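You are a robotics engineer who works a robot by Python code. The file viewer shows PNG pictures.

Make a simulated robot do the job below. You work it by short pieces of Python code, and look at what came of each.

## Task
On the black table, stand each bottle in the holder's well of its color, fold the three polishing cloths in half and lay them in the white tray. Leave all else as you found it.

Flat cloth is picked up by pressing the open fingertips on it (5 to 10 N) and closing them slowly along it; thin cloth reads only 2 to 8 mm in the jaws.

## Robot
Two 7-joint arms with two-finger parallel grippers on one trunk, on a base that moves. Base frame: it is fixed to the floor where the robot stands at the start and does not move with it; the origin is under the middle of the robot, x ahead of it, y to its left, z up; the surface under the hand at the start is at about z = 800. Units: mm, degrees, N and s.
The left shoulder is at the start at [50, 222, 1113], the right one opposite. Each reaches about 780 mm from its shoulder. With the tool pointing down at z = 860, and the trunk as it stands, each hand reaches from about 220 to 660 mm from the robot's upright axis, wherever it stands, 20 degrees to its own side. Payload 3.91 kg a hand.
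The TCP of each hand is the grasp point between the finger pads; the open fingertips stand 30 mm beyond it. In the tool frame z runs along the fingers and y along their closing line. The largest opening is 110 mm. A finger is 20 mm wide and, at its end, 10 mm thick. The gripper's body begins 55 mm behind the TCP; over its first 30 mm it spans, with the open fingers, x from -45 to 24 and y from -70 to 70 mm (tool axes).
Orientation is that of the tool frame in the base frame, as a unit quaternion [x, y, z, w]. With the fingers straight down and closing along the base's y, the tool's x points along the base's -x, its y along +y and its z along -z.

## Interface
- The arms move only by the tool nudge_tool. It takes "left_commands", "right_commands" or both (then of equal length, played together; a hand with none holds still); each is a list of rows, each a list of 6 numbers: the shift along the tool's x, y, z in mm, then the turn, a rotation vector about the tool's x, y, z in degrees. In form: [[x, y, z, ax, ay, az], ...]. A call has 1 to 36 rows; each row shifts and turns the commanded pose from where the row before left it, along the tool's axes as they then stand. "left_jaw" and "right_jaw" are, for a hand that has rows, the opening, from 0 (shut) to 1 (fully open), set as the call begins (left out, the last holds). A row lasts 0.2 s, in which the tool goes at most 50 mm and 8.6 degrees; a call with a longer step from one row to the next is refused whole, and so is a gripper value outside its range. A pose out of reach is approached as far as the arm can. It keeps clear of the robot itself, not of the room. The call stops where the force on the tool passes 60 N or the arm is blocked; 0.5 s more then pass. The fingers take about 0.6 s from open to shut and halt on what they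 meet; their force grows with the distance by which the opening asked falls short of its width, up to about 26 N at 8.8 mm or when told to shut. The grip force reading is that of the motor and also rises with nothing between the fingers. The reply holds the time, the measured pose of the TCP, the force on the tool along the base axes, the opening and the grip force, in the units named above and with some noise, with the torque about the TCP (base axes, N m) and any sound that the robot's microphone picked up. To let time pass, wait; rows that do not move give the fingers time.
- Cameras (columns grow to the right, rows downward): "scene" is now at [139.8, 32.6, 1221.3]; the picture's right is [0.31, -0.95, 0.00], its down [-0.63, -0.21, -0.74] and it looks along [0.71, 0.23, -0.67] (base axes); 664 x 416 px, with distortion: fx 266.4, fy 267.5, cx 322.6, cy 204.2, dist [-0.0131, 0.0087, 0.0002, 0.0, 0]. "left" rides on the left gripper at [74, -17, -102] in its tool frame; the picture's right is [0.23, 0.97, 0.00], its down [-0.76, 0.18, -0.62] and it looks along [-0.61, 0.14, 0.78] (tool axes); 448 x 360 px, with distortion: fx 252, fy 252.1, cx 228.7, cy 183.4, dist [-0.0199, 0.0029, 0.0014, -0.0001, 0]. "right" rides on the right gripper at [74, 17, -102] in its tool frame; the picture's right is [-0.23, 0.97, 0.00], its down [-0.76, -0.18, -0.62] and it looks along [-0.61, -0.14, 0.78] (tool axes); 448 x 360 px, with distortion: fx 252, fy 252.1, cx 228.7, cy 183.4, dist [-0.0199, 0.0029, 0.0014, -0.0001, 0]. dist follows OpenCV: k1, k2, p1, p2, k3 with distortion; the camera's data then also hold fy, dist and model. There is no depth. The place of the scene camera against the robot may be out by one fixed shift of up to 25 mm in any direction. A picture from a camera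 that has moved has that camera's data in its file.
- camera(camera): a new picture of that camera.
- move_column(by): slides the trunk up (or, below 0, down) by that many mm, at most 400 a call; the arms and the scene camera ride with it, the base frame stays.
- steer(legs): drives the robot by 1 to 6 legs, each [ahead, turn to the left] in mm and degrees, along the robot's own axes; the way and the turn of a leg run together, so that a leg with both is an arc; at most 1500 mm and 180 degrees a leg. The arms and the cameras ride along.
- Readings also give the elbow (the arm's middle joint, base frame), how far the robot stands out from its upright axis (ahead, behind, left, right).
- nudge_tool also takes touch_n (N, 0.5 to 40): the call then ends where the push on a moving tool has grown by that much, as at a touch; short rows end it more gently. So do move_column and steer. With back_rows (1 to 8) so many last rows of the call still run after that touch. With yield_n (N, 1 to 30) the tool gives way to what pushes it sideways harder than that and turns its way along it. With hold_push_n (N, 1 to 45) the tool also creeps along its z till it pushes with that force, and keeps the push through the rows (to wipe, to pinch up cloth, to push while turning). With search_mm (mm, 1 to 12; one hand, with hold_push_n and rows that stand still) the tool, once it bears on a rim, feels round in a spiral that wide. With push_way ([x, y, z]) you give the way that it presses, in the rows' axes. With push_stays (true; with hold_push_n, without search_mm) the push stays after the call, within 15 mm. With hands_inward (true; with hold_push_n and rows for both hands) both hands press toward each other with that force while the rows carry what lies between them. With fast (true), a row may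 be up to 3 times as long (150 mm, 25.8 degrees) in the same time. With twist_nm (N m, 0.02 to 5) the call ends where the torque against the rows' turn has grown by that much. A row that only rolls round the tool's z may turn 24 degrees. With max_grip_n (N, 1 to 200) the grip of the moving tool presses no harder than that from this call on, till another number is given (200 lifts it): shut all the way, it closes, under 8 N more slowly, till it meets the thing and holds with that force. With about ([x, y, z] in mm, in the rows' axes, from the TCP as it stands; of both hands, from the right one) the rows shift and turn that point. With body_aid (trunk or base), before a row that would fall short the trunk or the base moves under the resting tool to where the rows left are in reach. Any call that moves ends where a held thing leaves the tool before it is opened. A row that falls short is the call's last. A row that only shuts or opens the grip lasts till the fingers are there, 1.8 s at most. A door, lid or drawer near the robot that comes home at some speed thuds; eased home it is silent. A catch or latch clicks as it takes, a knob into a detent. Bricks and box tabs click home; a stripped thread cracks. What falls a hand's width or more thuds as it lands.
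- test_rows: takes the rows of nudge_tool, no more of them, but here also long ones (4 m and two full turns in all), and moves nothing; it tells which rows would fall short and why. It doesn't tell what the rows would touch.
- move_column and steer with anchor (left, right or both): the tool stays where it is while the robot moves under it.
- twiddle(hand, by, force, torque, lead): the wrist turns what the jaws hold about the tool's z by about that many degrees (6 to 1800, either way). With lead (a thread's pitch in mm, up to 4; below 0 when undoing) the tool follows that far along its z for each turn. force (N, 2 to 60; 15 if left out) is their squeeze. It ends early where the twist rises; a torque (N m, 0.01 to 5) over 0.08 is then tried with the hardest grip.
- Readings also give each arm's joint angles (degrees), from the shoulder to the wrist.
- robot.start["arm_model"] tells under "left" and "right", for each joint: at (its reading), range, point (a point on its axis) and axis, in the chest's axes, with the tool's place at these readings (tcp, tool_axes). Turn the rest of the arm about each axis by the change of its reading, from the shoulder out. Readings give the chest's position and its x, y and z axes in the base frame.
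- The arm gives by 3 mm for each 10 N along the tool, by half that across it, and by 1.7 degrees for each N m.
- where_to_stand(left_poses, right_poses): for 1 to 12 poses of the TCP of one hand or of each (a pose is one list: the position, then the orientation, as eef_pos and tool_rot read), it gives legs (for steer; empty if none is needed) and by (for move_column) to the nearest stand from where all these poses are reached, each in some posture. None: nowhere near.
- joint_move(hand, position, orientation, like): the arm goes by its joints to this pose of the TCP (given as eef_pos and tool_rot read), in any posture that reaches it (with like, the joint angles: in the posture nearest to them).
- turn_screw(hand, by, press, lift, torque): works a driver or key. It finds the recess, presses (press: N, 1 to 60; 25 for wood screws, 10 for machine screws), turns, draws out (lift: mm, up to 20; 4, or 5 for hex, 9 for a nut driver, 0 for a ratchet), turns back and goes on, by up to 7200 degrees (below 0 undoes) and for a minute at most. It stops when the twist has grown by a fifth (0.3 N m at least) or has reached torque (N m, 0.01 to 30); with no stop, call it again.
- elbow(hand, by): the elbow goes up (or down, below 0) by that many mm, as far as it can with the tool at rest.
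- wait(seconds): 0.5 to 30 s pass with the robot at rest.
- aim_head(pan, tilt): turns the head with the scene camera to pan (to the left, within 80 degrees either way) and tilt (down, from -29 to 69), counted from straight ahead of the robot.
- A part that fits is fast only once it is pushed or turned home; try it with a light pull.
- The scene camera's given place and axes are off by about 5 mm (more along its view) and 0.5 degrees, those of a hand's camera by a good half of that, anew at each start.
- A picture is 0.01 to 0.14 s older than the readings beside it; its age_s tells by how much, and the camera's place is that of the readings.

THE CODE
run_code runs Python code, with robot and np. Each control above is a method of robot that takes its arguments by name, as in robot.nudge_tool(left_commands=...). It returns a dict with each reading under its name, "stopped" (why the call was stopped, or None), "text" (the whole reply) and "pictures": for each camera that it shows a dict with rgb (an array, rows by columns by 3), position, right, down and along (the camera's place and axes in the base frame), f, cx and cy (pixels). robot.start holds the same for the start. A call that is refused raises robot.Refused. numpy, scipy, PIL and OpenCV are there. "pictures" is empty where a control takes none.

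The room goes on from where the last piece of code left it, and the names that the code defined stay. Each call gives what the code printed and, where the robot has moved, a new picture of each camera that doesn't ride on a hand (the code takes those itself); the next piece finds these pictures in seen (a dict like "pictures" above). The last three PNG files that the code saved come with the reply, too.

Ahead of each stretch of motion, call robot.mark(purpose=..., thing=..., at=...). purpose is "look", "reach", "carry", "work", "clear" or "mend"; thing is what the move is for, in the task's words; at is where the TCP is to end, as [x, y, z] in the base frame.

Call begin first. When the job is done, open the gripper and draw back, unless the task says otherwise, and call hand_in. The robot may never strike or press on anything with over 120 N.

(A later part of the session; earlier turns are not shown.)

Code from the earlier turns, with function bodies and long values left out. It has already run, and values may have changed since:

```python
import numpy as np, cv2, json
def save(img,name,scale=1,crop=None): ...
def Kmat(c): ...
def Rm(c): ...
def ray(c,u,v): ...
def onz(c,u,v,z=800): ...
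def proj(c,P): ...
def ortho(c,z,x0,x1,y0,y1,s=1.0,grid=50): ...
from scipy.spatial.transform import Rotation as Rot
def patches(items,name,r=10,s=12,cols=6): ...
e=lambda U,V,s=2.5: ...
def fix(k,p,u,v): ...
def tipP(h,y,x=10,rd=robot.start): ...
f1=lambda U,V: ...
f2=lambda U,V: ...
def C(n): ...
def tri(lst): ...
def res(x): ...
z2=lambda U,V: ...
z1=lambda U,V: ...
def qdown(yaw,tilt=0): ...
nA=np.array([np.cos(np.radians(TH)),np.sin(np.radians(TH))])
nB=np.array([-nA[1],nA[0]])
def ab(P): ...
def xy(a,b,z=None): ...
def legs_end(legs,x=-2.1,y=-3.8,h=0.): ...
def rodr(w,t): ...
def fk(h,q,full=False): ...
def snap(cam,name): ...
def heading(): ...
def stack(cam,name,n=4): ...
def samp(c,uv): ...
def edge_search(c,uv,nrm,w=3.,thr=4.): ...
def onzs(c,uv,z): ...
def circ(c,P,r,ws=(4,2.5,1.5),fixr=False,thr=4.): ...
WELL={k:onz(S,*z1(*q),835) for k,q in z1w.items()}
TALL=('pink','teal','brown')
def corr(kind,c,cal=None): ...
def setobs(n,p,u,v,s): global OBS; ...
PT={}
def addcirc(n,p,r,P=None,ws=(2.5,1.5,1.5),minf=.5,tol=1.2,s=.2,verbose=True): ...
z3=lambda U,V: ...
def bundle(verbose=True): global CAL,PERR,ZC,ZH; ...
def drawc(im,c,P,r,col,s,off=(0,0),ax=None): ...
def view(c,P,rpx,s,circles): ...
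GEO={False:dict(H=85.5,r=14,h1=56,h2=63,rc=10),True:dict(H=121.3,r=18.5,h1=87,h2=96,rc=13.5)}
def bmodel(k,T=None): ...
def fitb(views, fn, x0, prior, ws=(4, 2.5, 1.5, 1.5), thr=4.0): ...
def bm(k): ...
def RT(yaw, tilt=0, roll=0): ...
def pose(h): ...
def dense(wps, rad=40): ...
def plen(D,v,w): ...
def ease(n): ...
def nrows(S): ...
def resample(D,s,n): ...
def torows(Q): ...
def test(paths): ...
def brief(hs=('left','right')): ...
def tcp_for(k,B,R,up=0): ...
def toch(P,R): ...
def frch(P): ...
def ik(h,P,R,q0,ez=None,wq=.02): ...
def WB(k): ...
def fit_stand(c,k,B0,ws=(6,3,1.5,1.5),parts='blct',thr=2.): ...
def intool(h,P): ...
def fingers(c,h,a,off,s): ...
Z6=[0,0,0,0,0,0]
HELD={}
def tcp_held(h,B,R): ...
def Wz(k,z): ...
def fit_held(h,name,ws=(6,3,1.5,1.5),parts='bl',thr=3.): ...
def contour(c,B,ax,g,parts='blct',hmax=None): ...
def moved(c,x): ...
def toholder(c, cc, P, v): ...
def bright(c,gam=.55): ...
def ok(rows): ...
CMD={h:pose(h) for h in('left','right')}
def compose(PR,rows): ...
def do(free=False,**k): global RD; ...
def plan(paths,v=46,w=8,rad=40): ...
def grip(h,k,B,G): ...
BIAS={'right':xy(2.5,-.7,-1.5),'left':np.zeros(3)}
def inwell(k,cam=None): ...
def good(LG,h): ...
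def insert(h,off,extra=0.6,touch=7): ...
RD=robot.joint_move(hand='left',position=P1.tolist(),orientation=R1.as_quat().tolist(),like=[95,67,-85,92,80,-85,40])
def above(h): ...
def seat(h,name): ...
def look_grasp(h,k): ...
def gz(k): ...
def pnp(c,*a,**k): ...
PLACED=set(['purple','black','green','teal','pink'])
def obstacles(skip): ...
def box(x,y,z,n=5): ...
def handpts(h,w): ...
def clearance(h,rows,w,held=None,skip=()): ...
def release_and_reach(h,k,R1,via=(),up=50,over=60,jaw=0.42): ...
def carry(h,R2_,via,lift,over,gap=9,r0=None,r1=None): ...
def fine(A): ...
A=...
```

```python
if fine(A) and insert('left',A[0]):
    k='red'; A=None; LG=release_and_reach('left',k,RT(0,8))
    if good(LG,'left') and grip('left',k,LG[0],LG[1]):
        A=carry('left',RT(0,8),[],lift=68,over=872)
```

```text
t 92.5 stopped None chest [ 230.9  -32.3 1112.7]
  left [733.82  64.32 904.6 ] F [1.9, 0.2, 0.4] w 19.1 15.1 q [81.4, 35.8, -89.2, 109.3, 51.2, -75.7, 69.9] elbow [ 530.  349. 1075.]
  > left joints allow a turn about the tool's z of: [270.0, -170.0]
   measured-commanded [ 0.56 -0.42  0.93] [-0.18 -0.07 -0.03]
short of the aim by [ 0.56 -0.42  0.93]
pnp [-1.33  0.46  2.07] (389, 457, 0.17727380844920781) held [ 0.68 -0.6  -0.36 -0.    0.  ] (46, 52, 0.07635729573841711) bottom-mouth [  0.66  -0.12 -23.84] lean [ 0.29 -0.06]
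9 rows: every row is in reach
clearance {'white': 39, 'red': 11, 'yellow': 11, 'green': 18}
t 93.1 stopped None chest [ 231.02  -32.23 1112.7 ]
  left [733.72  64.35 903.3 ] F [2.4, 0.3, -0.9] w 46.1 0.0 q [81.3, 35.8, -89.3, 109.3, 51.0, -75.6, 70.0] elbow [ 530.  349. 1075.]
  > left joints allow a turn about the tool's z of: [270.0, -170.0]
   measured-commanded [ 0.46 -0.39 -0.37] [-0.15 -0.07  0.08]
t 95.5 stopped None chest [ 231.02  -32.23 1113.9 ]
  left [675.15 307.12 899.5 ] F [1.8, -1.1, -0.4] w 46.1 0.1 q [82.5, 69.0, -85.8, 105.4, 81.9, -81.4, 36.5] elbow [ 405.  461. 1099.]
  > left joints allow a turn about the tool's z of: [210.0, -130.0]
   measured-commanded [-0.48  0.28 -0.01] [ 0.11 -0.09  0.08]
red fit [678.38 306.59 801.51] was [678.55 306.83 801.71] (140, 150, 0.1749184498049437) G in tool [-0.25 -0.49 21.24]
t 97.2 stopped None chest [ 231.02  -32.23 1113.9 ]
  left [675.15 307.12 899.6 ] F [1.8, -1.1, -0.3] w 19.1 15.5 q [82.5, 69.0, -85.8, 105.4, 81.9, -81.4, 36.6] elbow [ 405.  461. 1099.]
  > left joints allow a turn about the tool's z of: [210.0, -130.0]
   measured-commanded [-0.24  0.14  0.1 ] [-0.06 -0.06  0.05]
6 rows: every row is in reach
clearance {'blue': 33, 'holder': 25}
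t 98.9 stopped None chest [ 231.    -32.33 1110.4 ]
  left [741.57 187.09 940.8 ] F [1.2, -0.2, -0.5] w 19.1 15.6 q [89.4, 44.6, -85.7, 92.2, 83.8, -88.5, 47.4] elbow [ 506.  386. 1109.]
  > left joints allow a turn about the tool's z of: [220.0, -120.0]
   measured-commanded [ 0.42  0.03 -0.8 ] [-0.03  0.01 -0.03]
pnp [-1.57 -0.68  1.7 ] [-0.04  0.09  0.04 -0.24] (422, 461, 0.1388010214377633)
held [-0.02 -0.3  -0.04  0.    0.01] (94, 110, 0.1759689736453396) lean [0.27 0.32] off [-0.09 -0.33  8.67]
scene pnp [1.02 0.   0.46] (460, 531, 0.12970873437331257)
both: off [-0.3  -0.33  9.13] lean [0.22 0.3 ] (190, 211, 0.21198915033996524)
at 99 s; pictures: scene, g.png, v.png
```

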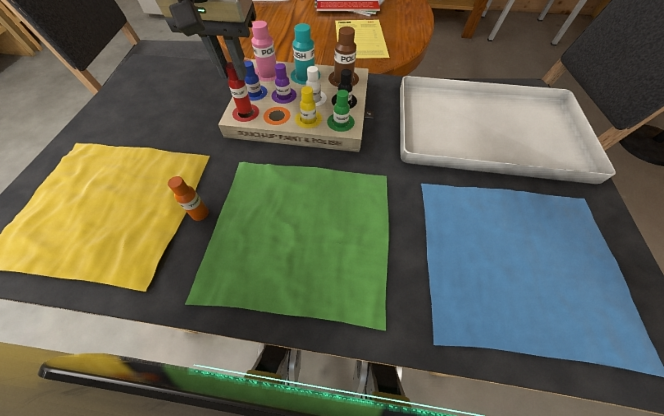

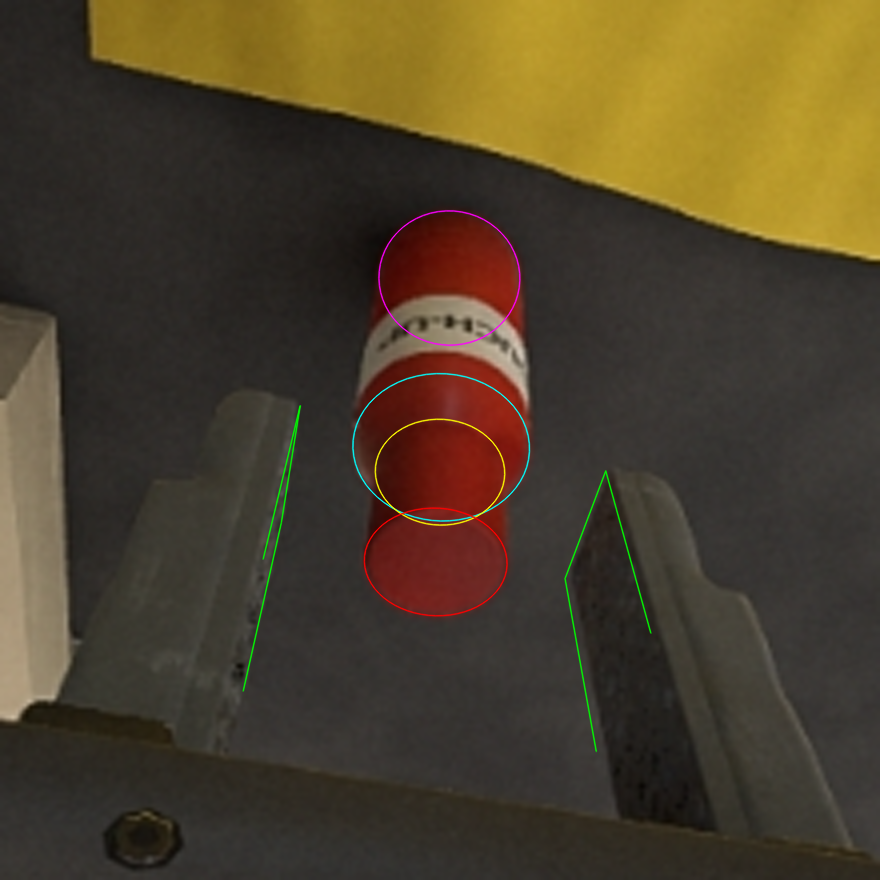

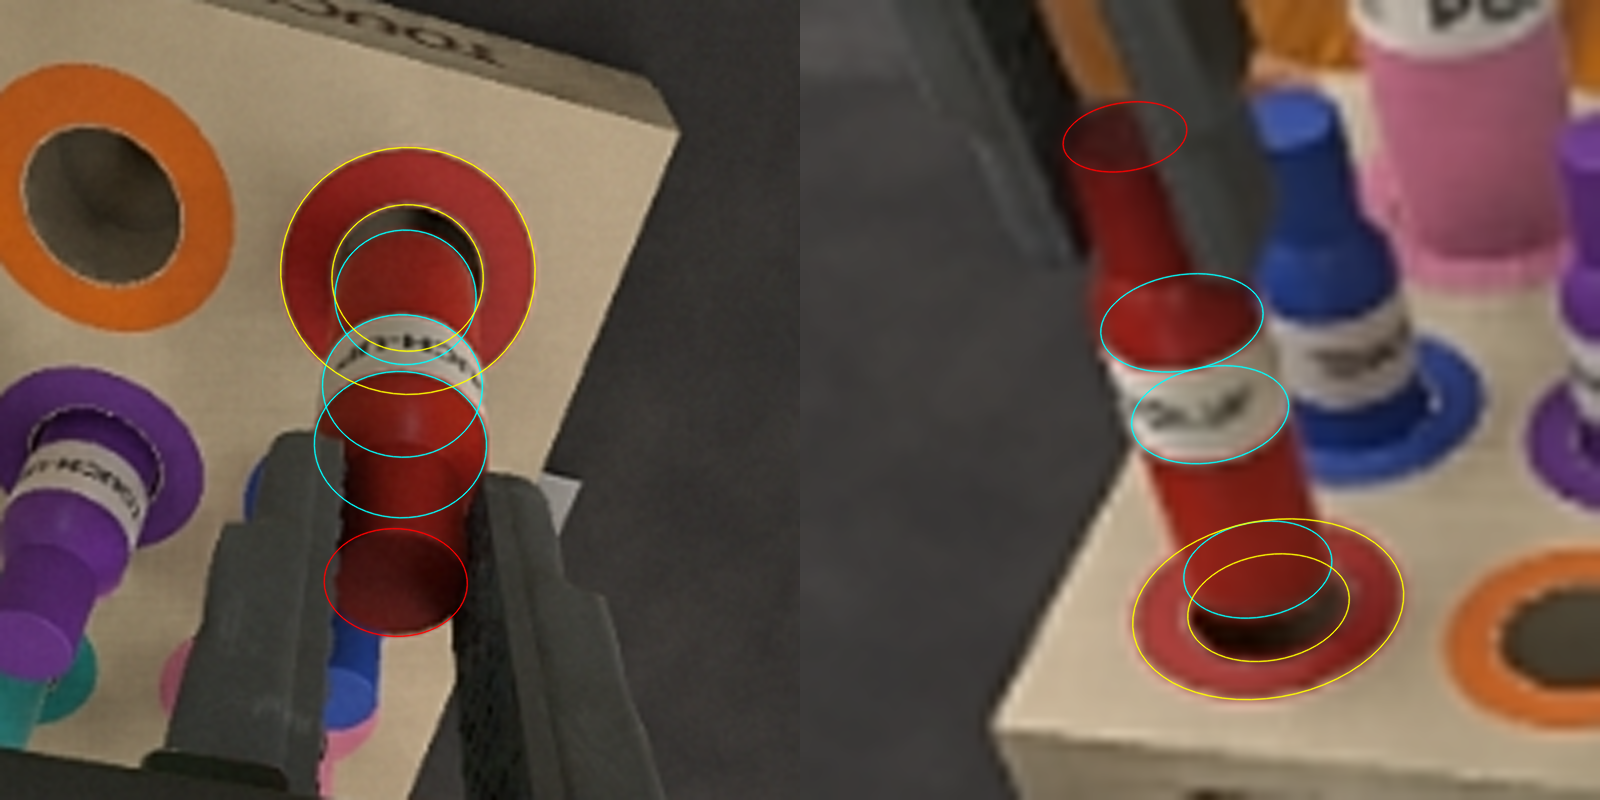

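```python
if fine(A) and insert('left',A[0]):
    k='orange'; A=None; LG=release_and_reach('left',k,RT(-10,0))
    if good(LG,'left') and grip('left',k,LG[0],LG[1]):
        A=carry('left',RT(-25,0),[],lift=68,over=872)
```

```text
t 100.6 stopped None chest [ 231.02  -32.23 1110.5 ]
  left [742.08 187.05 907.5 ] F [-0.3, 0.3, -1.6] w 19.1 15.7 q [85.7, 44.6, -86.7, 92.1, 81.0, -85.0, 47.6] elbow [ 506.  385. 1095.]
  > left joints allow a turn about the tool's z of: [220.0, -120.0]
   measured-commanded [ 0.41 -0.36  0.33] [-0.13 -0.01 -0.01]
short of the aim by [ 0.41 -0.36  0.33]
pnp [-1.09 -0.7   1.71] (336, 376, 0.15992430466812393) held [ 0.65 -0.31 -0.84  0.02  0.  ] (52, 56, 0.14601999603116816) bottom-mouth [  0.37  -0.05 -25.46] lean [1.09 0.19]
8 rows: every row is in reach
clearance {'red': 12, 'orange': 11}
t 101.1 stopped None chest [ 231.02  -32.23 1110.4 ]
  left [742.05 186.95 907.4 ] F [-0.2, 0.5, -1.8] w 46.1 0.1 q [85.7, 44.6, -86.7, 92.1, 81.0, -85.0, 47.6] elbow [ 506.  385. 1095.]
  > left joints allow a turn about the tool's z of: [220.0, -120.0]
   measured-commanded [ 0.39 -0.45  0.23] [-0.13 -0.01 -0.01]
t 103.1 stopped None chest [ 231.02  -32.23 1113.3 ]
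  left [533.47 208.96 899.9 ] F [2.0, -0.3, 0.2] w 46.1 0.0 q [82.8, 70.4, -88.0, 136.6, 84.8, -88.5, 56.3] elbow [ 398.  464. 1099.]
  > left joints allow a turn about the tool's z of: [220.0, -110.0]
   measured-commanded [-0.1  -0.32  0.19] [ 0.01 -0.23 -0.21]
orange fit [533.15 209.32 800.72] was [533.57 209.28 801.71] (121, 153, 0.17594791212532762) G in tool [ 0.46  0.31 22.18]
t 105.0 stopped None chest [ 231.02  -32.23 1113.3 ]
  left [533.47 208.96 899.9 ] F [2.0, -0.3, 0.3] w 19.1 15.4 q [82.8, 70.4, -87.9, 136.6, 84.8, -88.4, 56.3] elbow [ 398.  464. 1099.]
  > left joints allow a turn about the tool's z of: [220.0, -110.0]
   measured-commanded [-0.05 -0.16  0.1 ] [ 0.01 -0.11 -0.1 ]
8 rows: every row is in reach
clearance {'purple': 32, 'red': 28, 'yellow': 34, 'holder': 25}
t 107.1 stopped None chest [ 231.02  -32.23 1112.9 ]
  left [744.65 124.58 942.4 ] F [1.8, 0.8, -1.6] w 19.1 15.2 q [89.6, 31.8, -85.7, 81.7, 88.9, -94.2, 24.9] elbow [ 544.  330. 1113.]
  > left joints allow a turn about the tool's z of: [190.0, -140.0]
   measured-commanded [-0.12 -0.58 -0.28] [-0.22  0.13 -0.07]
pnp [-1.54  0.25  1.11] [-0.04  0.07  0.06 -0.25] (367, 416, 0.1356791753009784)
held [ 0.63 -0.59  0.32 -0.   -0.  ] (98, 108, 0.11319991948299529) lean [ 0.08 -0.5 ] off [0.15 0.54 9.02]
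scene pnp [ 0.69 -0.04  0.06] (413, 500, 0.13680155239331265)
both: off [-0.13  0.54 10.14] lean [-0.1 -0.4] (195, 211, 0.17870823587645662)
at 107 s; pictures: scene, g.png, v.png
```

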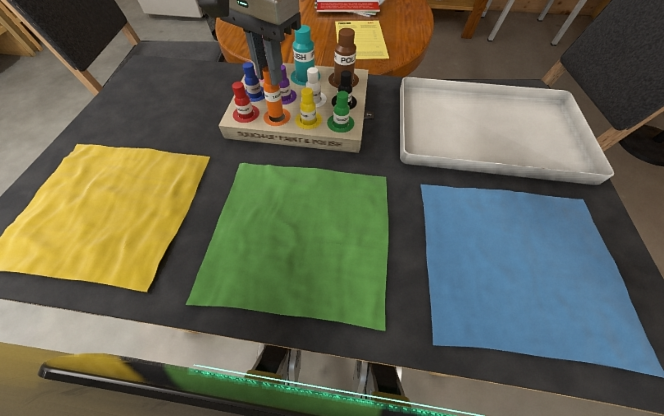

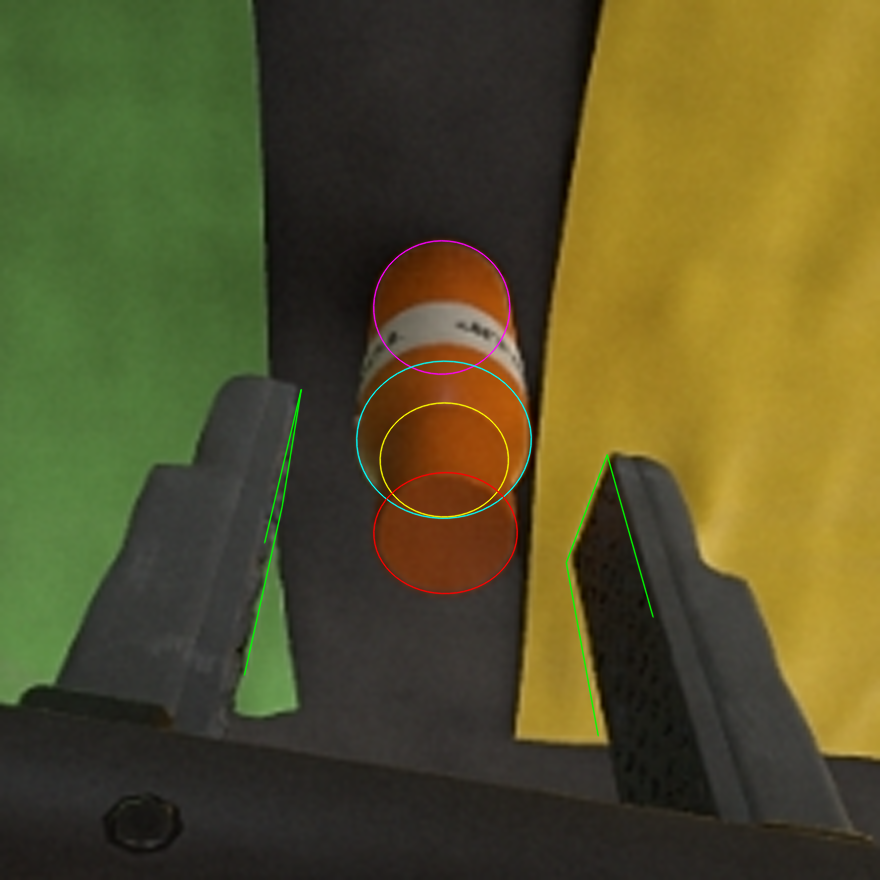

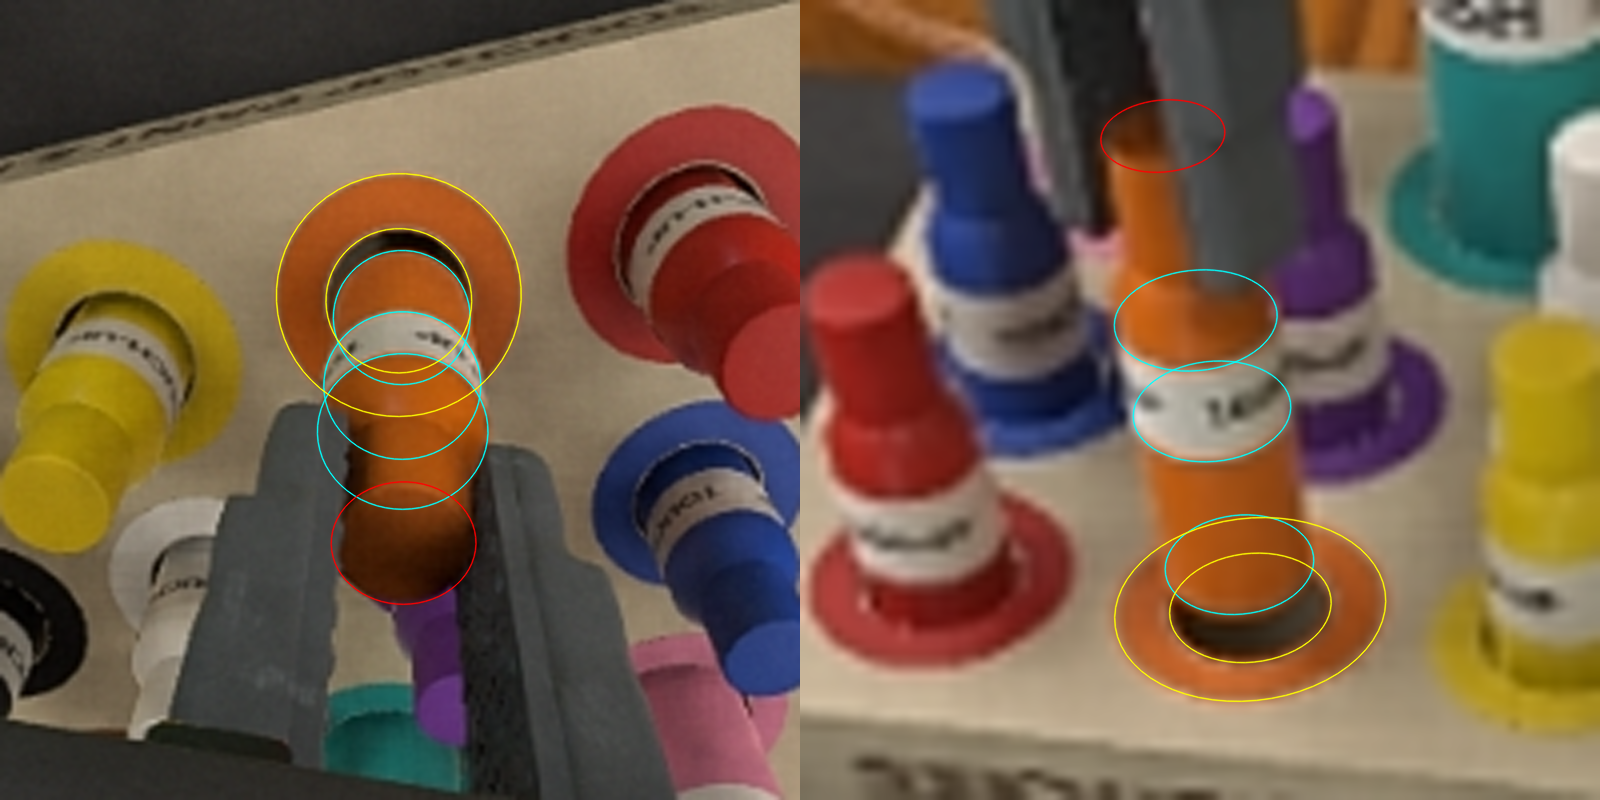

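```python
insert('left',np.r_[A[0][:2],9.6])
s=stack('scene','S5',6); S5,x,q=pnp(s,(3,1.5,1.5),sig=(1,1,1,.05,.05,.05)); print(x,q)
def orthoab(c,z,a0,a1,b0,b1,s=1.0,grid=50):
    As=np.arange(a1,a0,-1/s); Bs=np.arange(b1,b0,-1/s); Bm,Am=np.meshgrid(Bs,As)
    P=np.c_[np.outer(Am.ravel(),nA)+np.outer(Bm.ravel(),nB),np.full(Am.size,z)]; uv=proj(c,P).astype(np.float32)
    im=cv2.remap(np.ascontiguousarray(c['rgb']),uv[:,0].reshape(Am.shape),uv[:,1].reshape(Am.shape),cv2.INTER_CUBIC)
    if grid:
        for x in np.arange(np.ceil(a0/grid)*grid,a1,grid):
            r=int((a1-x)*s); ov=im.copy(); cv2.line(ov,(0,r),(im.shape[1],r),(255,0,255),1); im=cv2.addWeighted(ov,.3,im,.7,0); cv2.putText(im,str(int(x)),(2,r-2),0,.45,(255,60,0),1)
        for y in np.arange(np.ceil(b0/grid)*grid,b1,grid):
            r=int((b1-y)*s); ov=im.copy(); cv2.line(ov,(r,0),(r,im.shape[0]),(255,0,255),1); im=cv2.addWeighted(ov,.3,im,.7,0); cv2.putText(im,str(int(y)),(r+2,12),0,.45,(255,60,0),1)
    return im
save(orthoab(S5,804,350,720,-500,560,1.7),'o1.png')
save(np.hstack([orthoab(S5,804,660,980,-510,-70,2),orthoab(S5,832,660,980,-510,-70,2)]),'o2.png')
save(np.hstack([orthoab(C('R2'),804,660,980,-510,-70,2),orthoab(C('R2'),832,660,980,-510,-70,2)]),'o3.png')
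```

```text
t 108.8 stopped None chest [ 231.02  -32.23 1113.  ]
  left [745.19 123.91 907.9 ] F [0.3, 0.6, -0.9] w 19.1 15.1 q [86.0, 31.7, -86.7, 81.5, 86.3, -90.9, 24.8] elbow [ 544.  330. 1096.]
  > left joints allow a turn about the tool's z of: [190.0, -150.0]
   measured-commanded [ 0.35 -0.42 -0.14] [-0.11  0.07 -0.15]
short of the aim by [ 0.35 -0.42 -0.14]
pnp [-1.81 -0.15  1.57] (334, 380, 0.15483799623666067) held [ 0.8  -0.43 -0.    0.    0.  ] (45, 48, 0.0669157044014016) bottom-mouth [  0.54  -0.43 -25.28] lean [ 0.27 -0.37]
[ 0.2   0.13 -0.05 -0.    0.06  0.02 -0.31] (420, 516, 0.1450569559767347)
at 109 s; pictures: scene, o1.png, o2.png, o3.png
```

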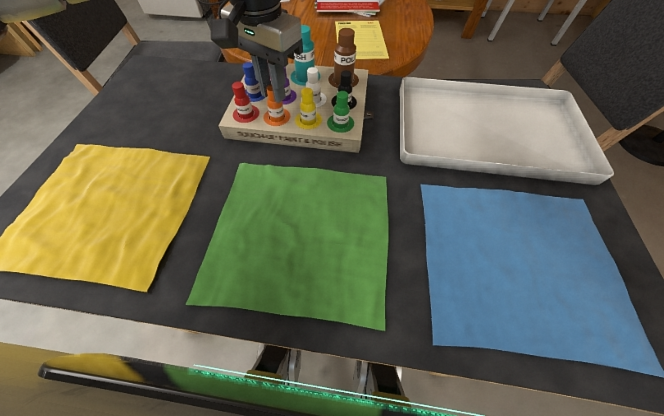

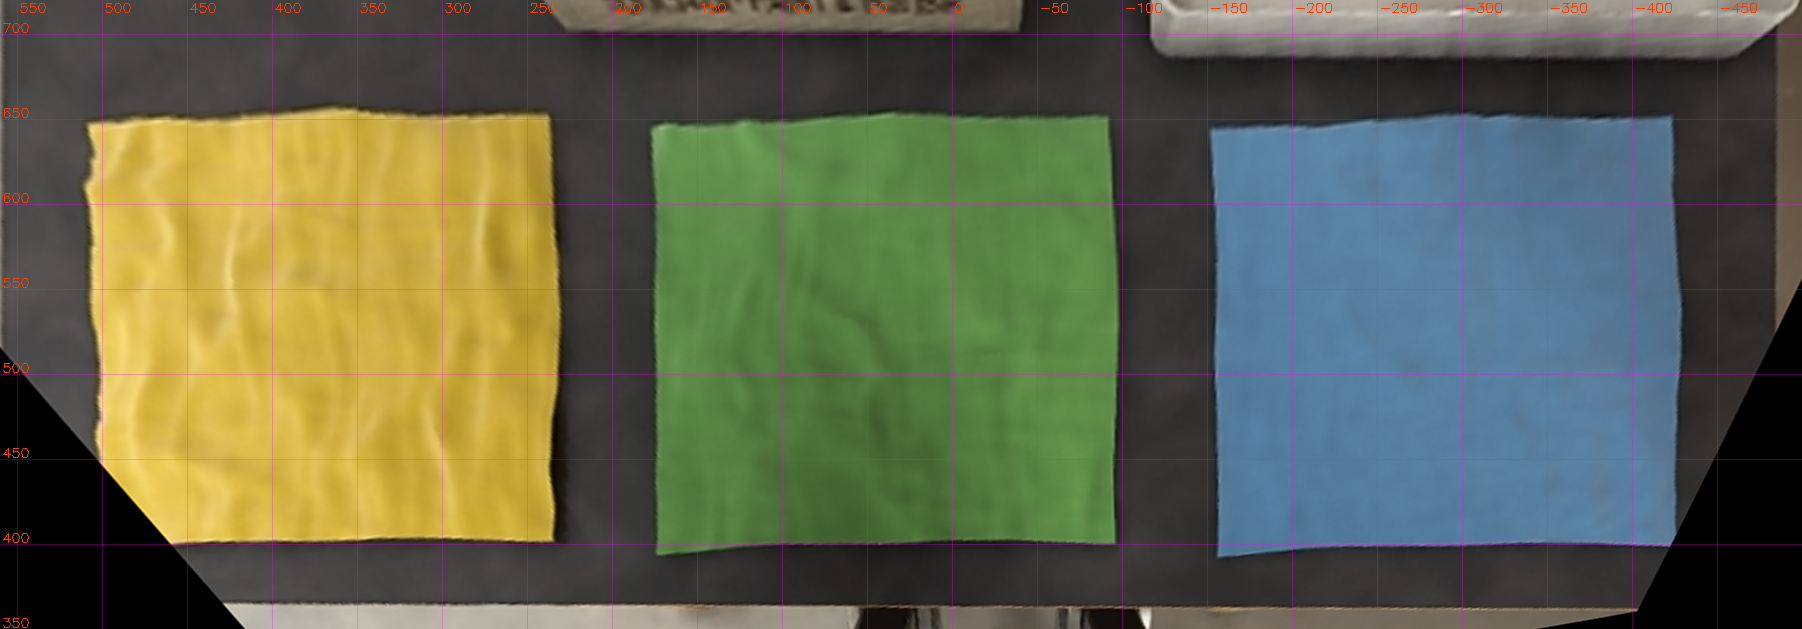

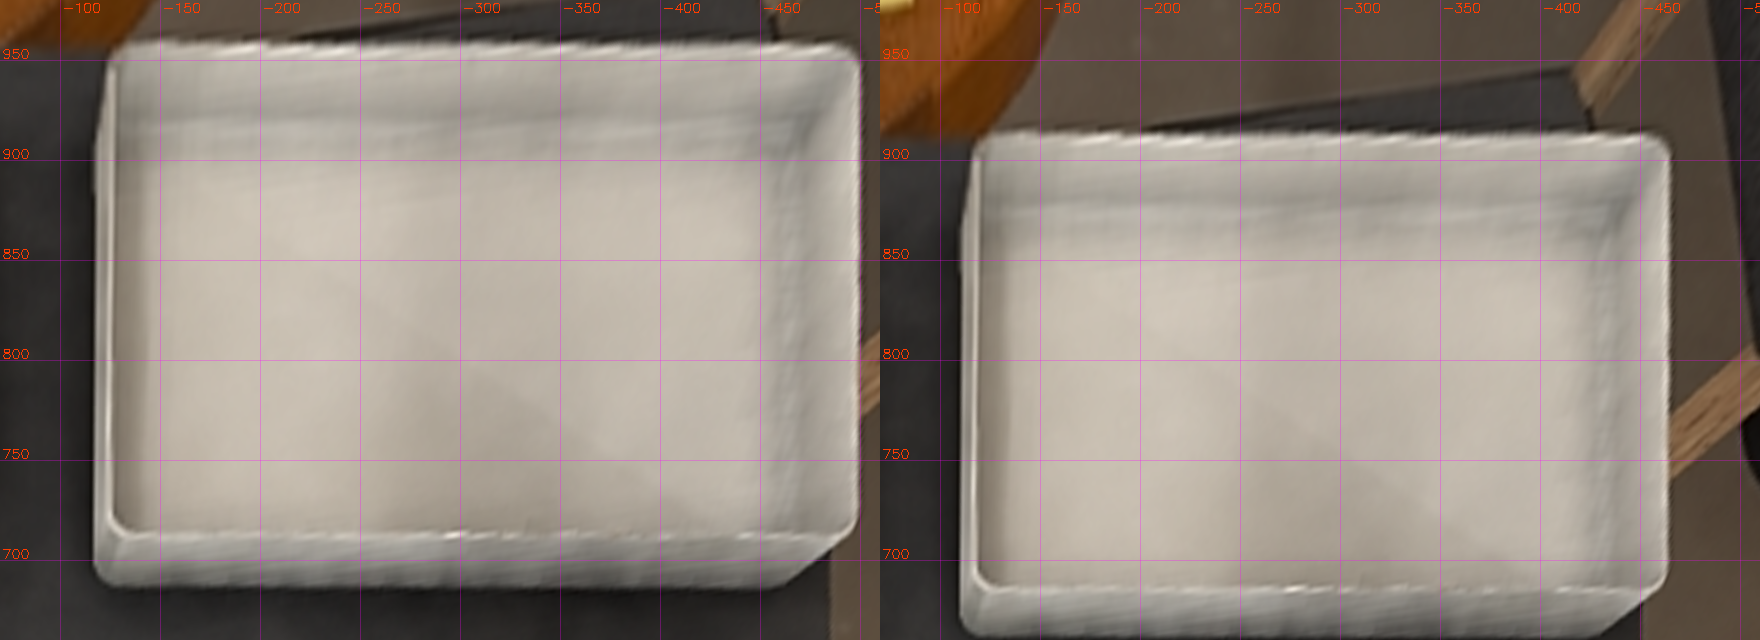

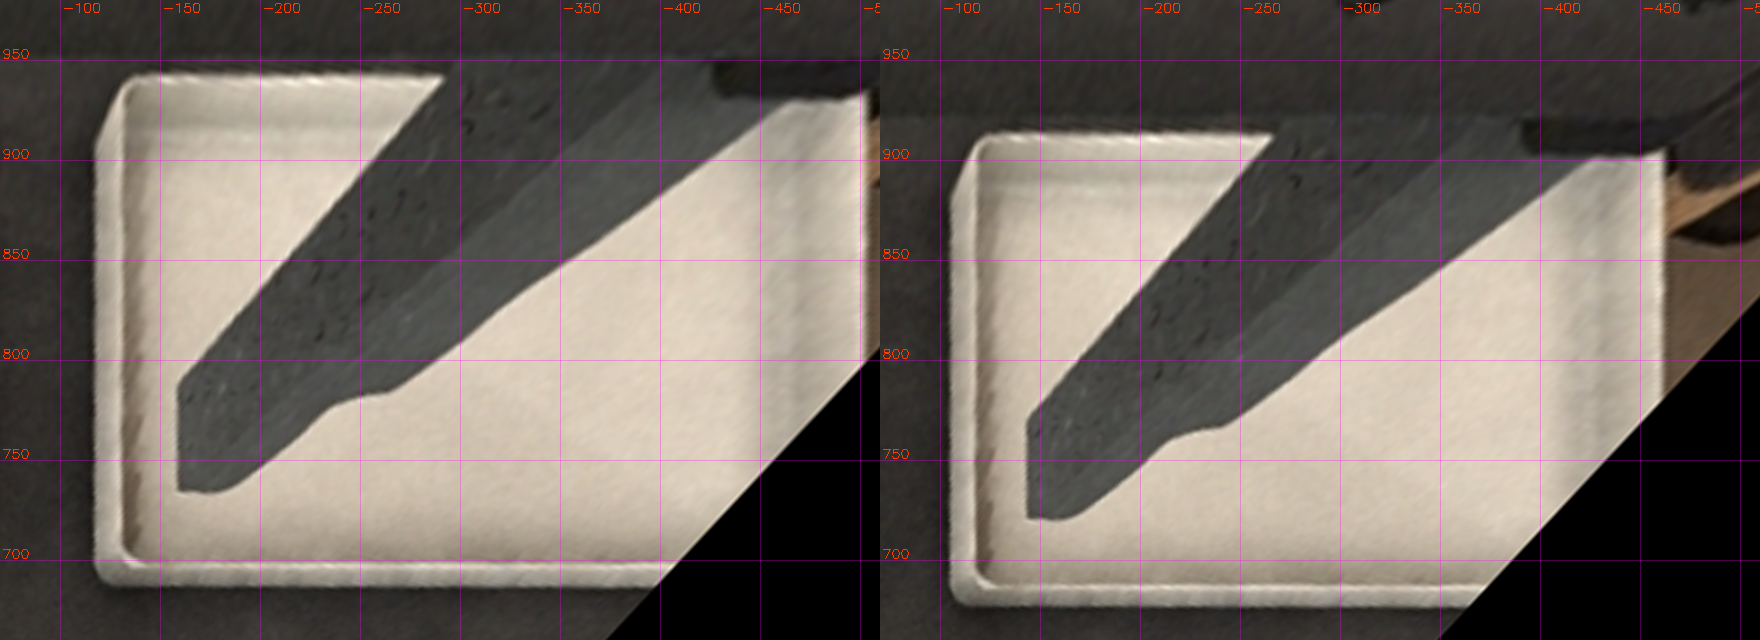

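```python
PLACED=set(WELL)
vA=np.r_[nA,0]; vB=np.r_[nB,0]
def tip(h,a,b,z,fwd=0,side=0,yaw=0,rad=None):
    R=Rot.from_rotvec(-vB*np.radians(fwd))*Rot.from_rotvec(vA*np.radians(side))*RT((-90 if h=='left' else 90)+yaw)
    w=(xy(a,b,z)-R.apply([0,0,30]),R); return w if rad is None else w+(rad,)
print(ab(tip('left',0,0,0,40,-10)[1].apply([0,0,1])))
def tipnow(h): p,R=pose(h); return ab(p+R.apply([0,0,30]))
PIN={'blue':((519.8,-177),(525,-406)),'green':((521,152),(525.8,-75)),'yellow':((522.5,481),(527,253))}
for col in('blue','green'):
  for fw,sd in((40,-10),(45,0),(45,-8)):
    (al,bl),(ar,br)=PIN[col]; d=bl-br; L_=-166; R_=L_-d
    Lw=[tip('left',700,100,960,0,0,55),tip('left',al,bl,850),tip('left',al,bl,802),tip('left',al,bl,960),tip('left',650,L_,965,20),tip('left',882,L_,955,fw,sd),tip('left',875,L_,912,fw,sd),tip('left',765,L_,822,fw,0),tip('left',700,L_,900,fw,0)]
    Rw=[tip('right',540,-400,960),tip('right',ar,br,850),tip('right',ar,br,802),tip('right',ar,br,960),tip('right',650,R_,965,20),tip('right',882,R_,955,fw),tip('right',875,R_,912,fw),tip('right',765,R_,822,fw),tip('right',700,R_,900,fw)]
    print(col,fw,sd,test({'left':Lw,'right':Rw}))
for h,W in(('left',Lw),('right',Rw)):
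    q=RD[h+'_joint angles']
    for P,R in W: q,er,el=ik(h,P,R,q); print('   ',q.round(),round(er,1),el.round())
```

```text
[ 0.63 -0.17 -0.75]
blue 40 -10 every row is in reach
blue 45 0 every row is in reach
blue 45 -8 every row is in reach
green 40 -10 every row is in reach
green 45 0 every row is in reach
green 45 -8 every row is in reach
    [ 94.  33. -82.  92.  93. -99.  25.] 0.0 [ 540.  336. 1132.]
    [ 82.  58. -92. 138.  80. -87. -10.] 0.0 [ 453.  432. 1088.]
    [ 76.  57. -97. 135.  71. -82. -10.] 0.0 [ 453.  429. 1067.]
    [ 97.  57. -80. 137. 104. -98.  -9.] 0.0 [ 456.  430. 1137.]
    [102.  -9. -90.  83.  82. -90.   2.] 0.0 [ 565.  122. 1172.]
    [  95.  -14. -102.   47.   63.  -57.  -20.] 0.0 [ 564.  101. 1135.]
    [  91.  -13. -105.   49.   59.  -54.  -15.] 0.0 [ 566.  103. 1115.]
    [  86.  -15. -114.   70.   46.  -70.   13.] 0.0 [ 563.   97. 1087.]
    [  96.  -12. -106.   89.   52.  -84.   18.] 0.0 [ 567.  110. 1138.]
    [ 101.   90.  -87.  125.   99. -102.  -53.] 0.0 [ 302. -552. 1118.]
    [ 82.  25. -92. 125.  81. -90.  10.] 0.0 [ 557. -362. 1074.]
    [ 77.  25. -97. 123.  73. -86.   9.] 0.0 [ 552. -361. 1049.]
    [ 94.  24. -79. 124. 100. -98.  11.] 0.0 [ 560. -358. 1136.]
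    [ 92.  83. -80. 119.  84. -84. -53.] 0.0 [ 337. -547. 1118.]
    [ 84.  58. -82.  83.  65. -52. -58.] 0.0 [ 457. -495. 1099.]
    [ 80.  59. -84.  84.  61. -47. -55.] 0.0 [ 451. -498. 1085.]
    [ 65.  74. -87. 107.  37. -40. -31.] 0.0 [ 375. -534. 1070.]
    [ 70.  89. -82. 126.  47. -48. -36.] 0.0 [ 308. -551. 1106.]
at 109 s; pictures: scene
```

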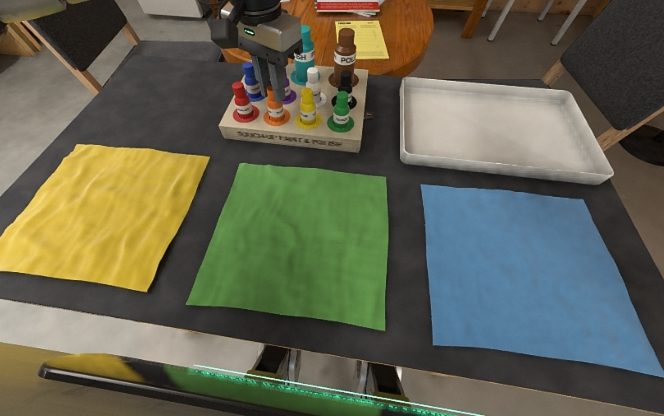

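```python
(al,bl),(ar,br)=PIN['green']; p,R=CMD['left']
paths={'left':[(p+[0,0,55],R,28),tip('left',al+30,bl,915,yaw=12,rad=70),tip('left',al,bl,850,rad=25),tip('left',al,bl,808)],
       'right':[tip('right',ar+35,br-60,915,rad=90),tip('right',ar,br,850,rad=25),tip('right',ar,br,808)]}
rows=plan(paths)
if ok(rows) and clearance('left',rows['left_commands'],46)>7:
    robot.mark(purpose="clear",thing="orange bottle",at=p.tolist()); do(left_commands=[Z6],left_jaw=0.42)
    robot.mark(purpose="reach",thing="green polishing cloth",at=paths['left'][-1][0].tolist()); do(free=True,**rows)
    print(tipnow('left'),tipnow('right'))
    l=snap('left','Lc'); r=snap('right','Rc'); save(np.hstack([l['rgb'],r['rgb']]),'h.png',2)
    save(snap('scene','Sc')['rgb'],'s.png',2)
```

```text
12 rows: every row is in reach
clearance {'blue': 38, 'purple': 32, 'red': 19, 'orange': 13, 'yellow': 17}
t 109.3 stopped None chest [ 231.02  -32.23 1112.9 ]
  left [745.19 123.91 907.7 ] F [0.5, 0.5, -1.3] w 46.1 0.0 q [86.0, 31.6, -86.7, 81.6, 86.3, -90.9, 24.8] elbow [ 544.  330. 1096.]
  > left joints allow a turn about the tool's z of: [190.0, -150.0]
   measured-commanded [ 0.35 -0.42 -0.34] [-0.11  0.07 -0.03]
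t 112.2 stopped None chest [ 231.    -32.33 1113.9 ]
  left [520.65 151.56 837.8 ] F [0.2, 0.0, 0.1] w 46.1 0.0 q [74.0, 57.1, -94.0, 135.6, 71.5, -84.3, -10.5] elbow [ 452.  430. 1063.]
  right [525.05 -75.15 837.4 ] F [1.2, -1.6, 1.3] w 46.1 0.0 q [85.6, 23.7, -104.3, 123.0, 77.8, -78.7, 11.3] elbow [ 560. -355. 1088.]
  > left joints allow a turn about the tool's z of: [160.0, -190.0]
  > right joints allow a turn about the tool's z of: [170.0, -180.0]
   measured-commanded [-0.34 -0.43 -0.2 ] [0.16 0.02 0.16]
   measured-commanded [-0.75 -0.16 -0.6 ] [-0.23 -0.11  0.16]
[520.57 151.57 807.8 ] [524.93 -75.09 807.4 ]
at 112 s; pictures: scene, h.png, s.png
```

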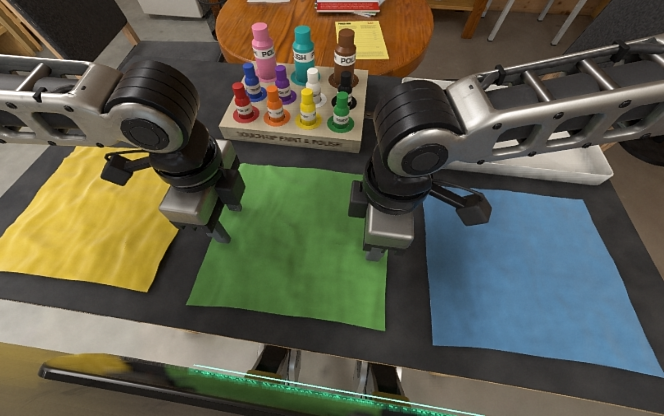

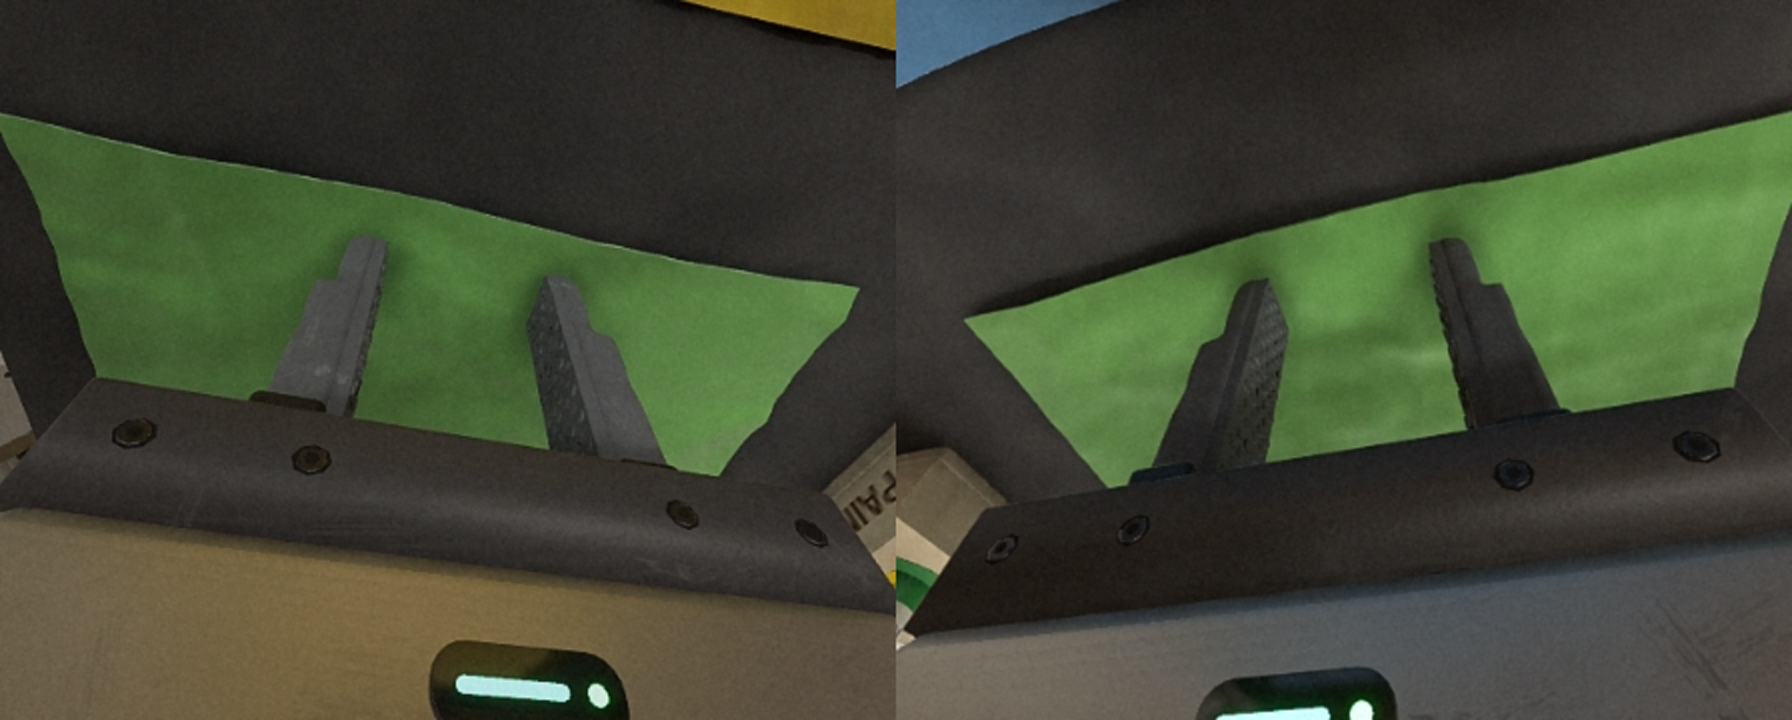

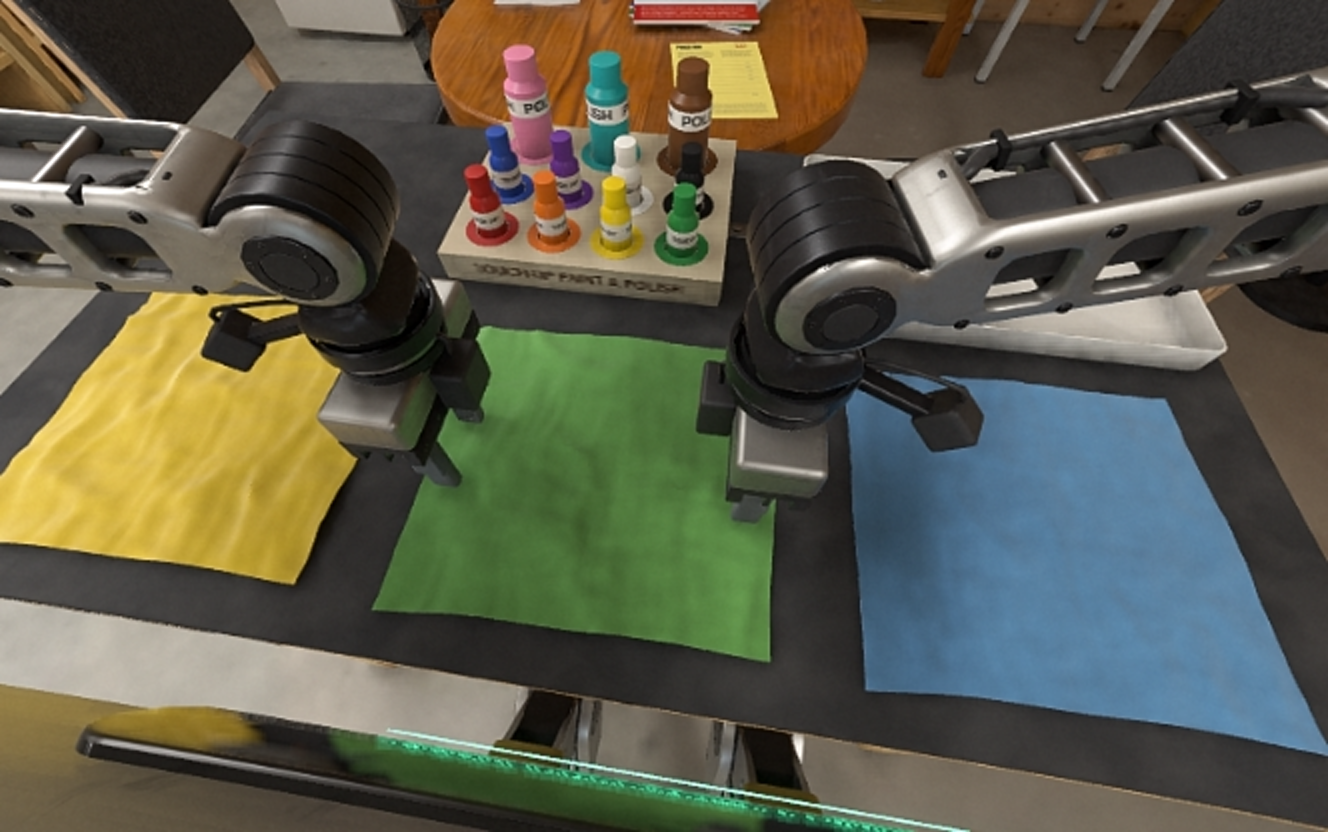

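```python
robot.mark(purpose="reach",thing="green polishing cloth",at=(pose('left')[0]-[0,0,6]).tolist())
do(left_commands=[Z6]*5,right_commands=[Z6]*5,hold_push_n=7); print(tipnow('left'),tipnow('right'))
```

```text
t 113.5 stopped None chest [ 230.68  -32.34 1114.1 ]
  left [520.62 151.46 831.7 ] F [-0.3, 1.0, 5.9] w 46.1 0.0 q [73.1, 56.8, -94.5, 135.1, 70.2, -83.7, -10.5] elbow [ 452.  429. 1060.]
  right [525.34 -75.24 831.7 ] F [-0.4, -0.6, 4.0] w 46.1 0.2 q [84.9, 23.6, -104.9, 122.5, 76.8, -78.3, 11.2] elbow [ 560. -355. 1084.]
  > left joints allow a turn about the tool's z of: [160.0, -190.0]
  > right joints allow a turn about the tool's z of: [170.0, -180.0]
[520.59 151.51 801.7 ] [525.3  -75.19 801.7 ]
at 113 s; pictures: scene
```

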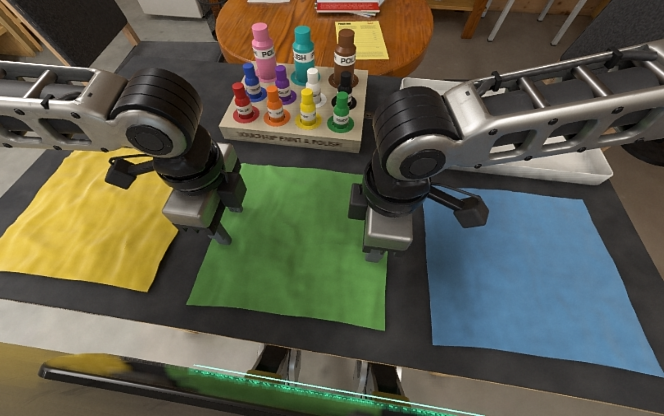

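```python
robot.mark(purpose="work",thing="green polishing cloth",at=pose('left')[0].tolist())
do(left_commands=[Z6]*7,right_commands=[Z6]*7,hold_push_n=7,left_jaw=0.,right_jaw=0.,max_grip_n=24); print(tipnow('left'),tipnow('right'))
def look3():
    l=snap('left','Lc'); r=snap('right','Rc'); save(np.hstack([l['rgb'],r['rgb']]),'h.png',2); s=snap('scene','Sc'); save(s['rgb'],'s.png',2); return l,r,s
l,r,s=look3()
```

```text
t 116.2 stopped None chest [ 230.5  -32.6 1114. ]
  left [521.21 151.71 831.6 ] F [0.4, -0.1, 8.0] w 2.2 24.4 q [73.0, 57.0, -94.5, 135.1, 70.0, -83.5, -10.8] elbow [ 451.  429. 1060.]
  right [525.01 -74.93 831.7 ] F [0.3, -0.9, 5.4] w 2.5 19.2 q [84.9, 23.4, -104.9, 122.4, 77.0, -78.4, 11.1] elbow [ 561. -354. 1084.]
  > left joints allow a turn about the tool's z of: [160.0, -190.0]
  > right joints allow a turn about the tool's z of: [170.0, -180.0]
[521.3 151.7 801.6] [524.93 -74.92 801.7 ]
at 116 s; pictures: scene, h.png, s.png
```

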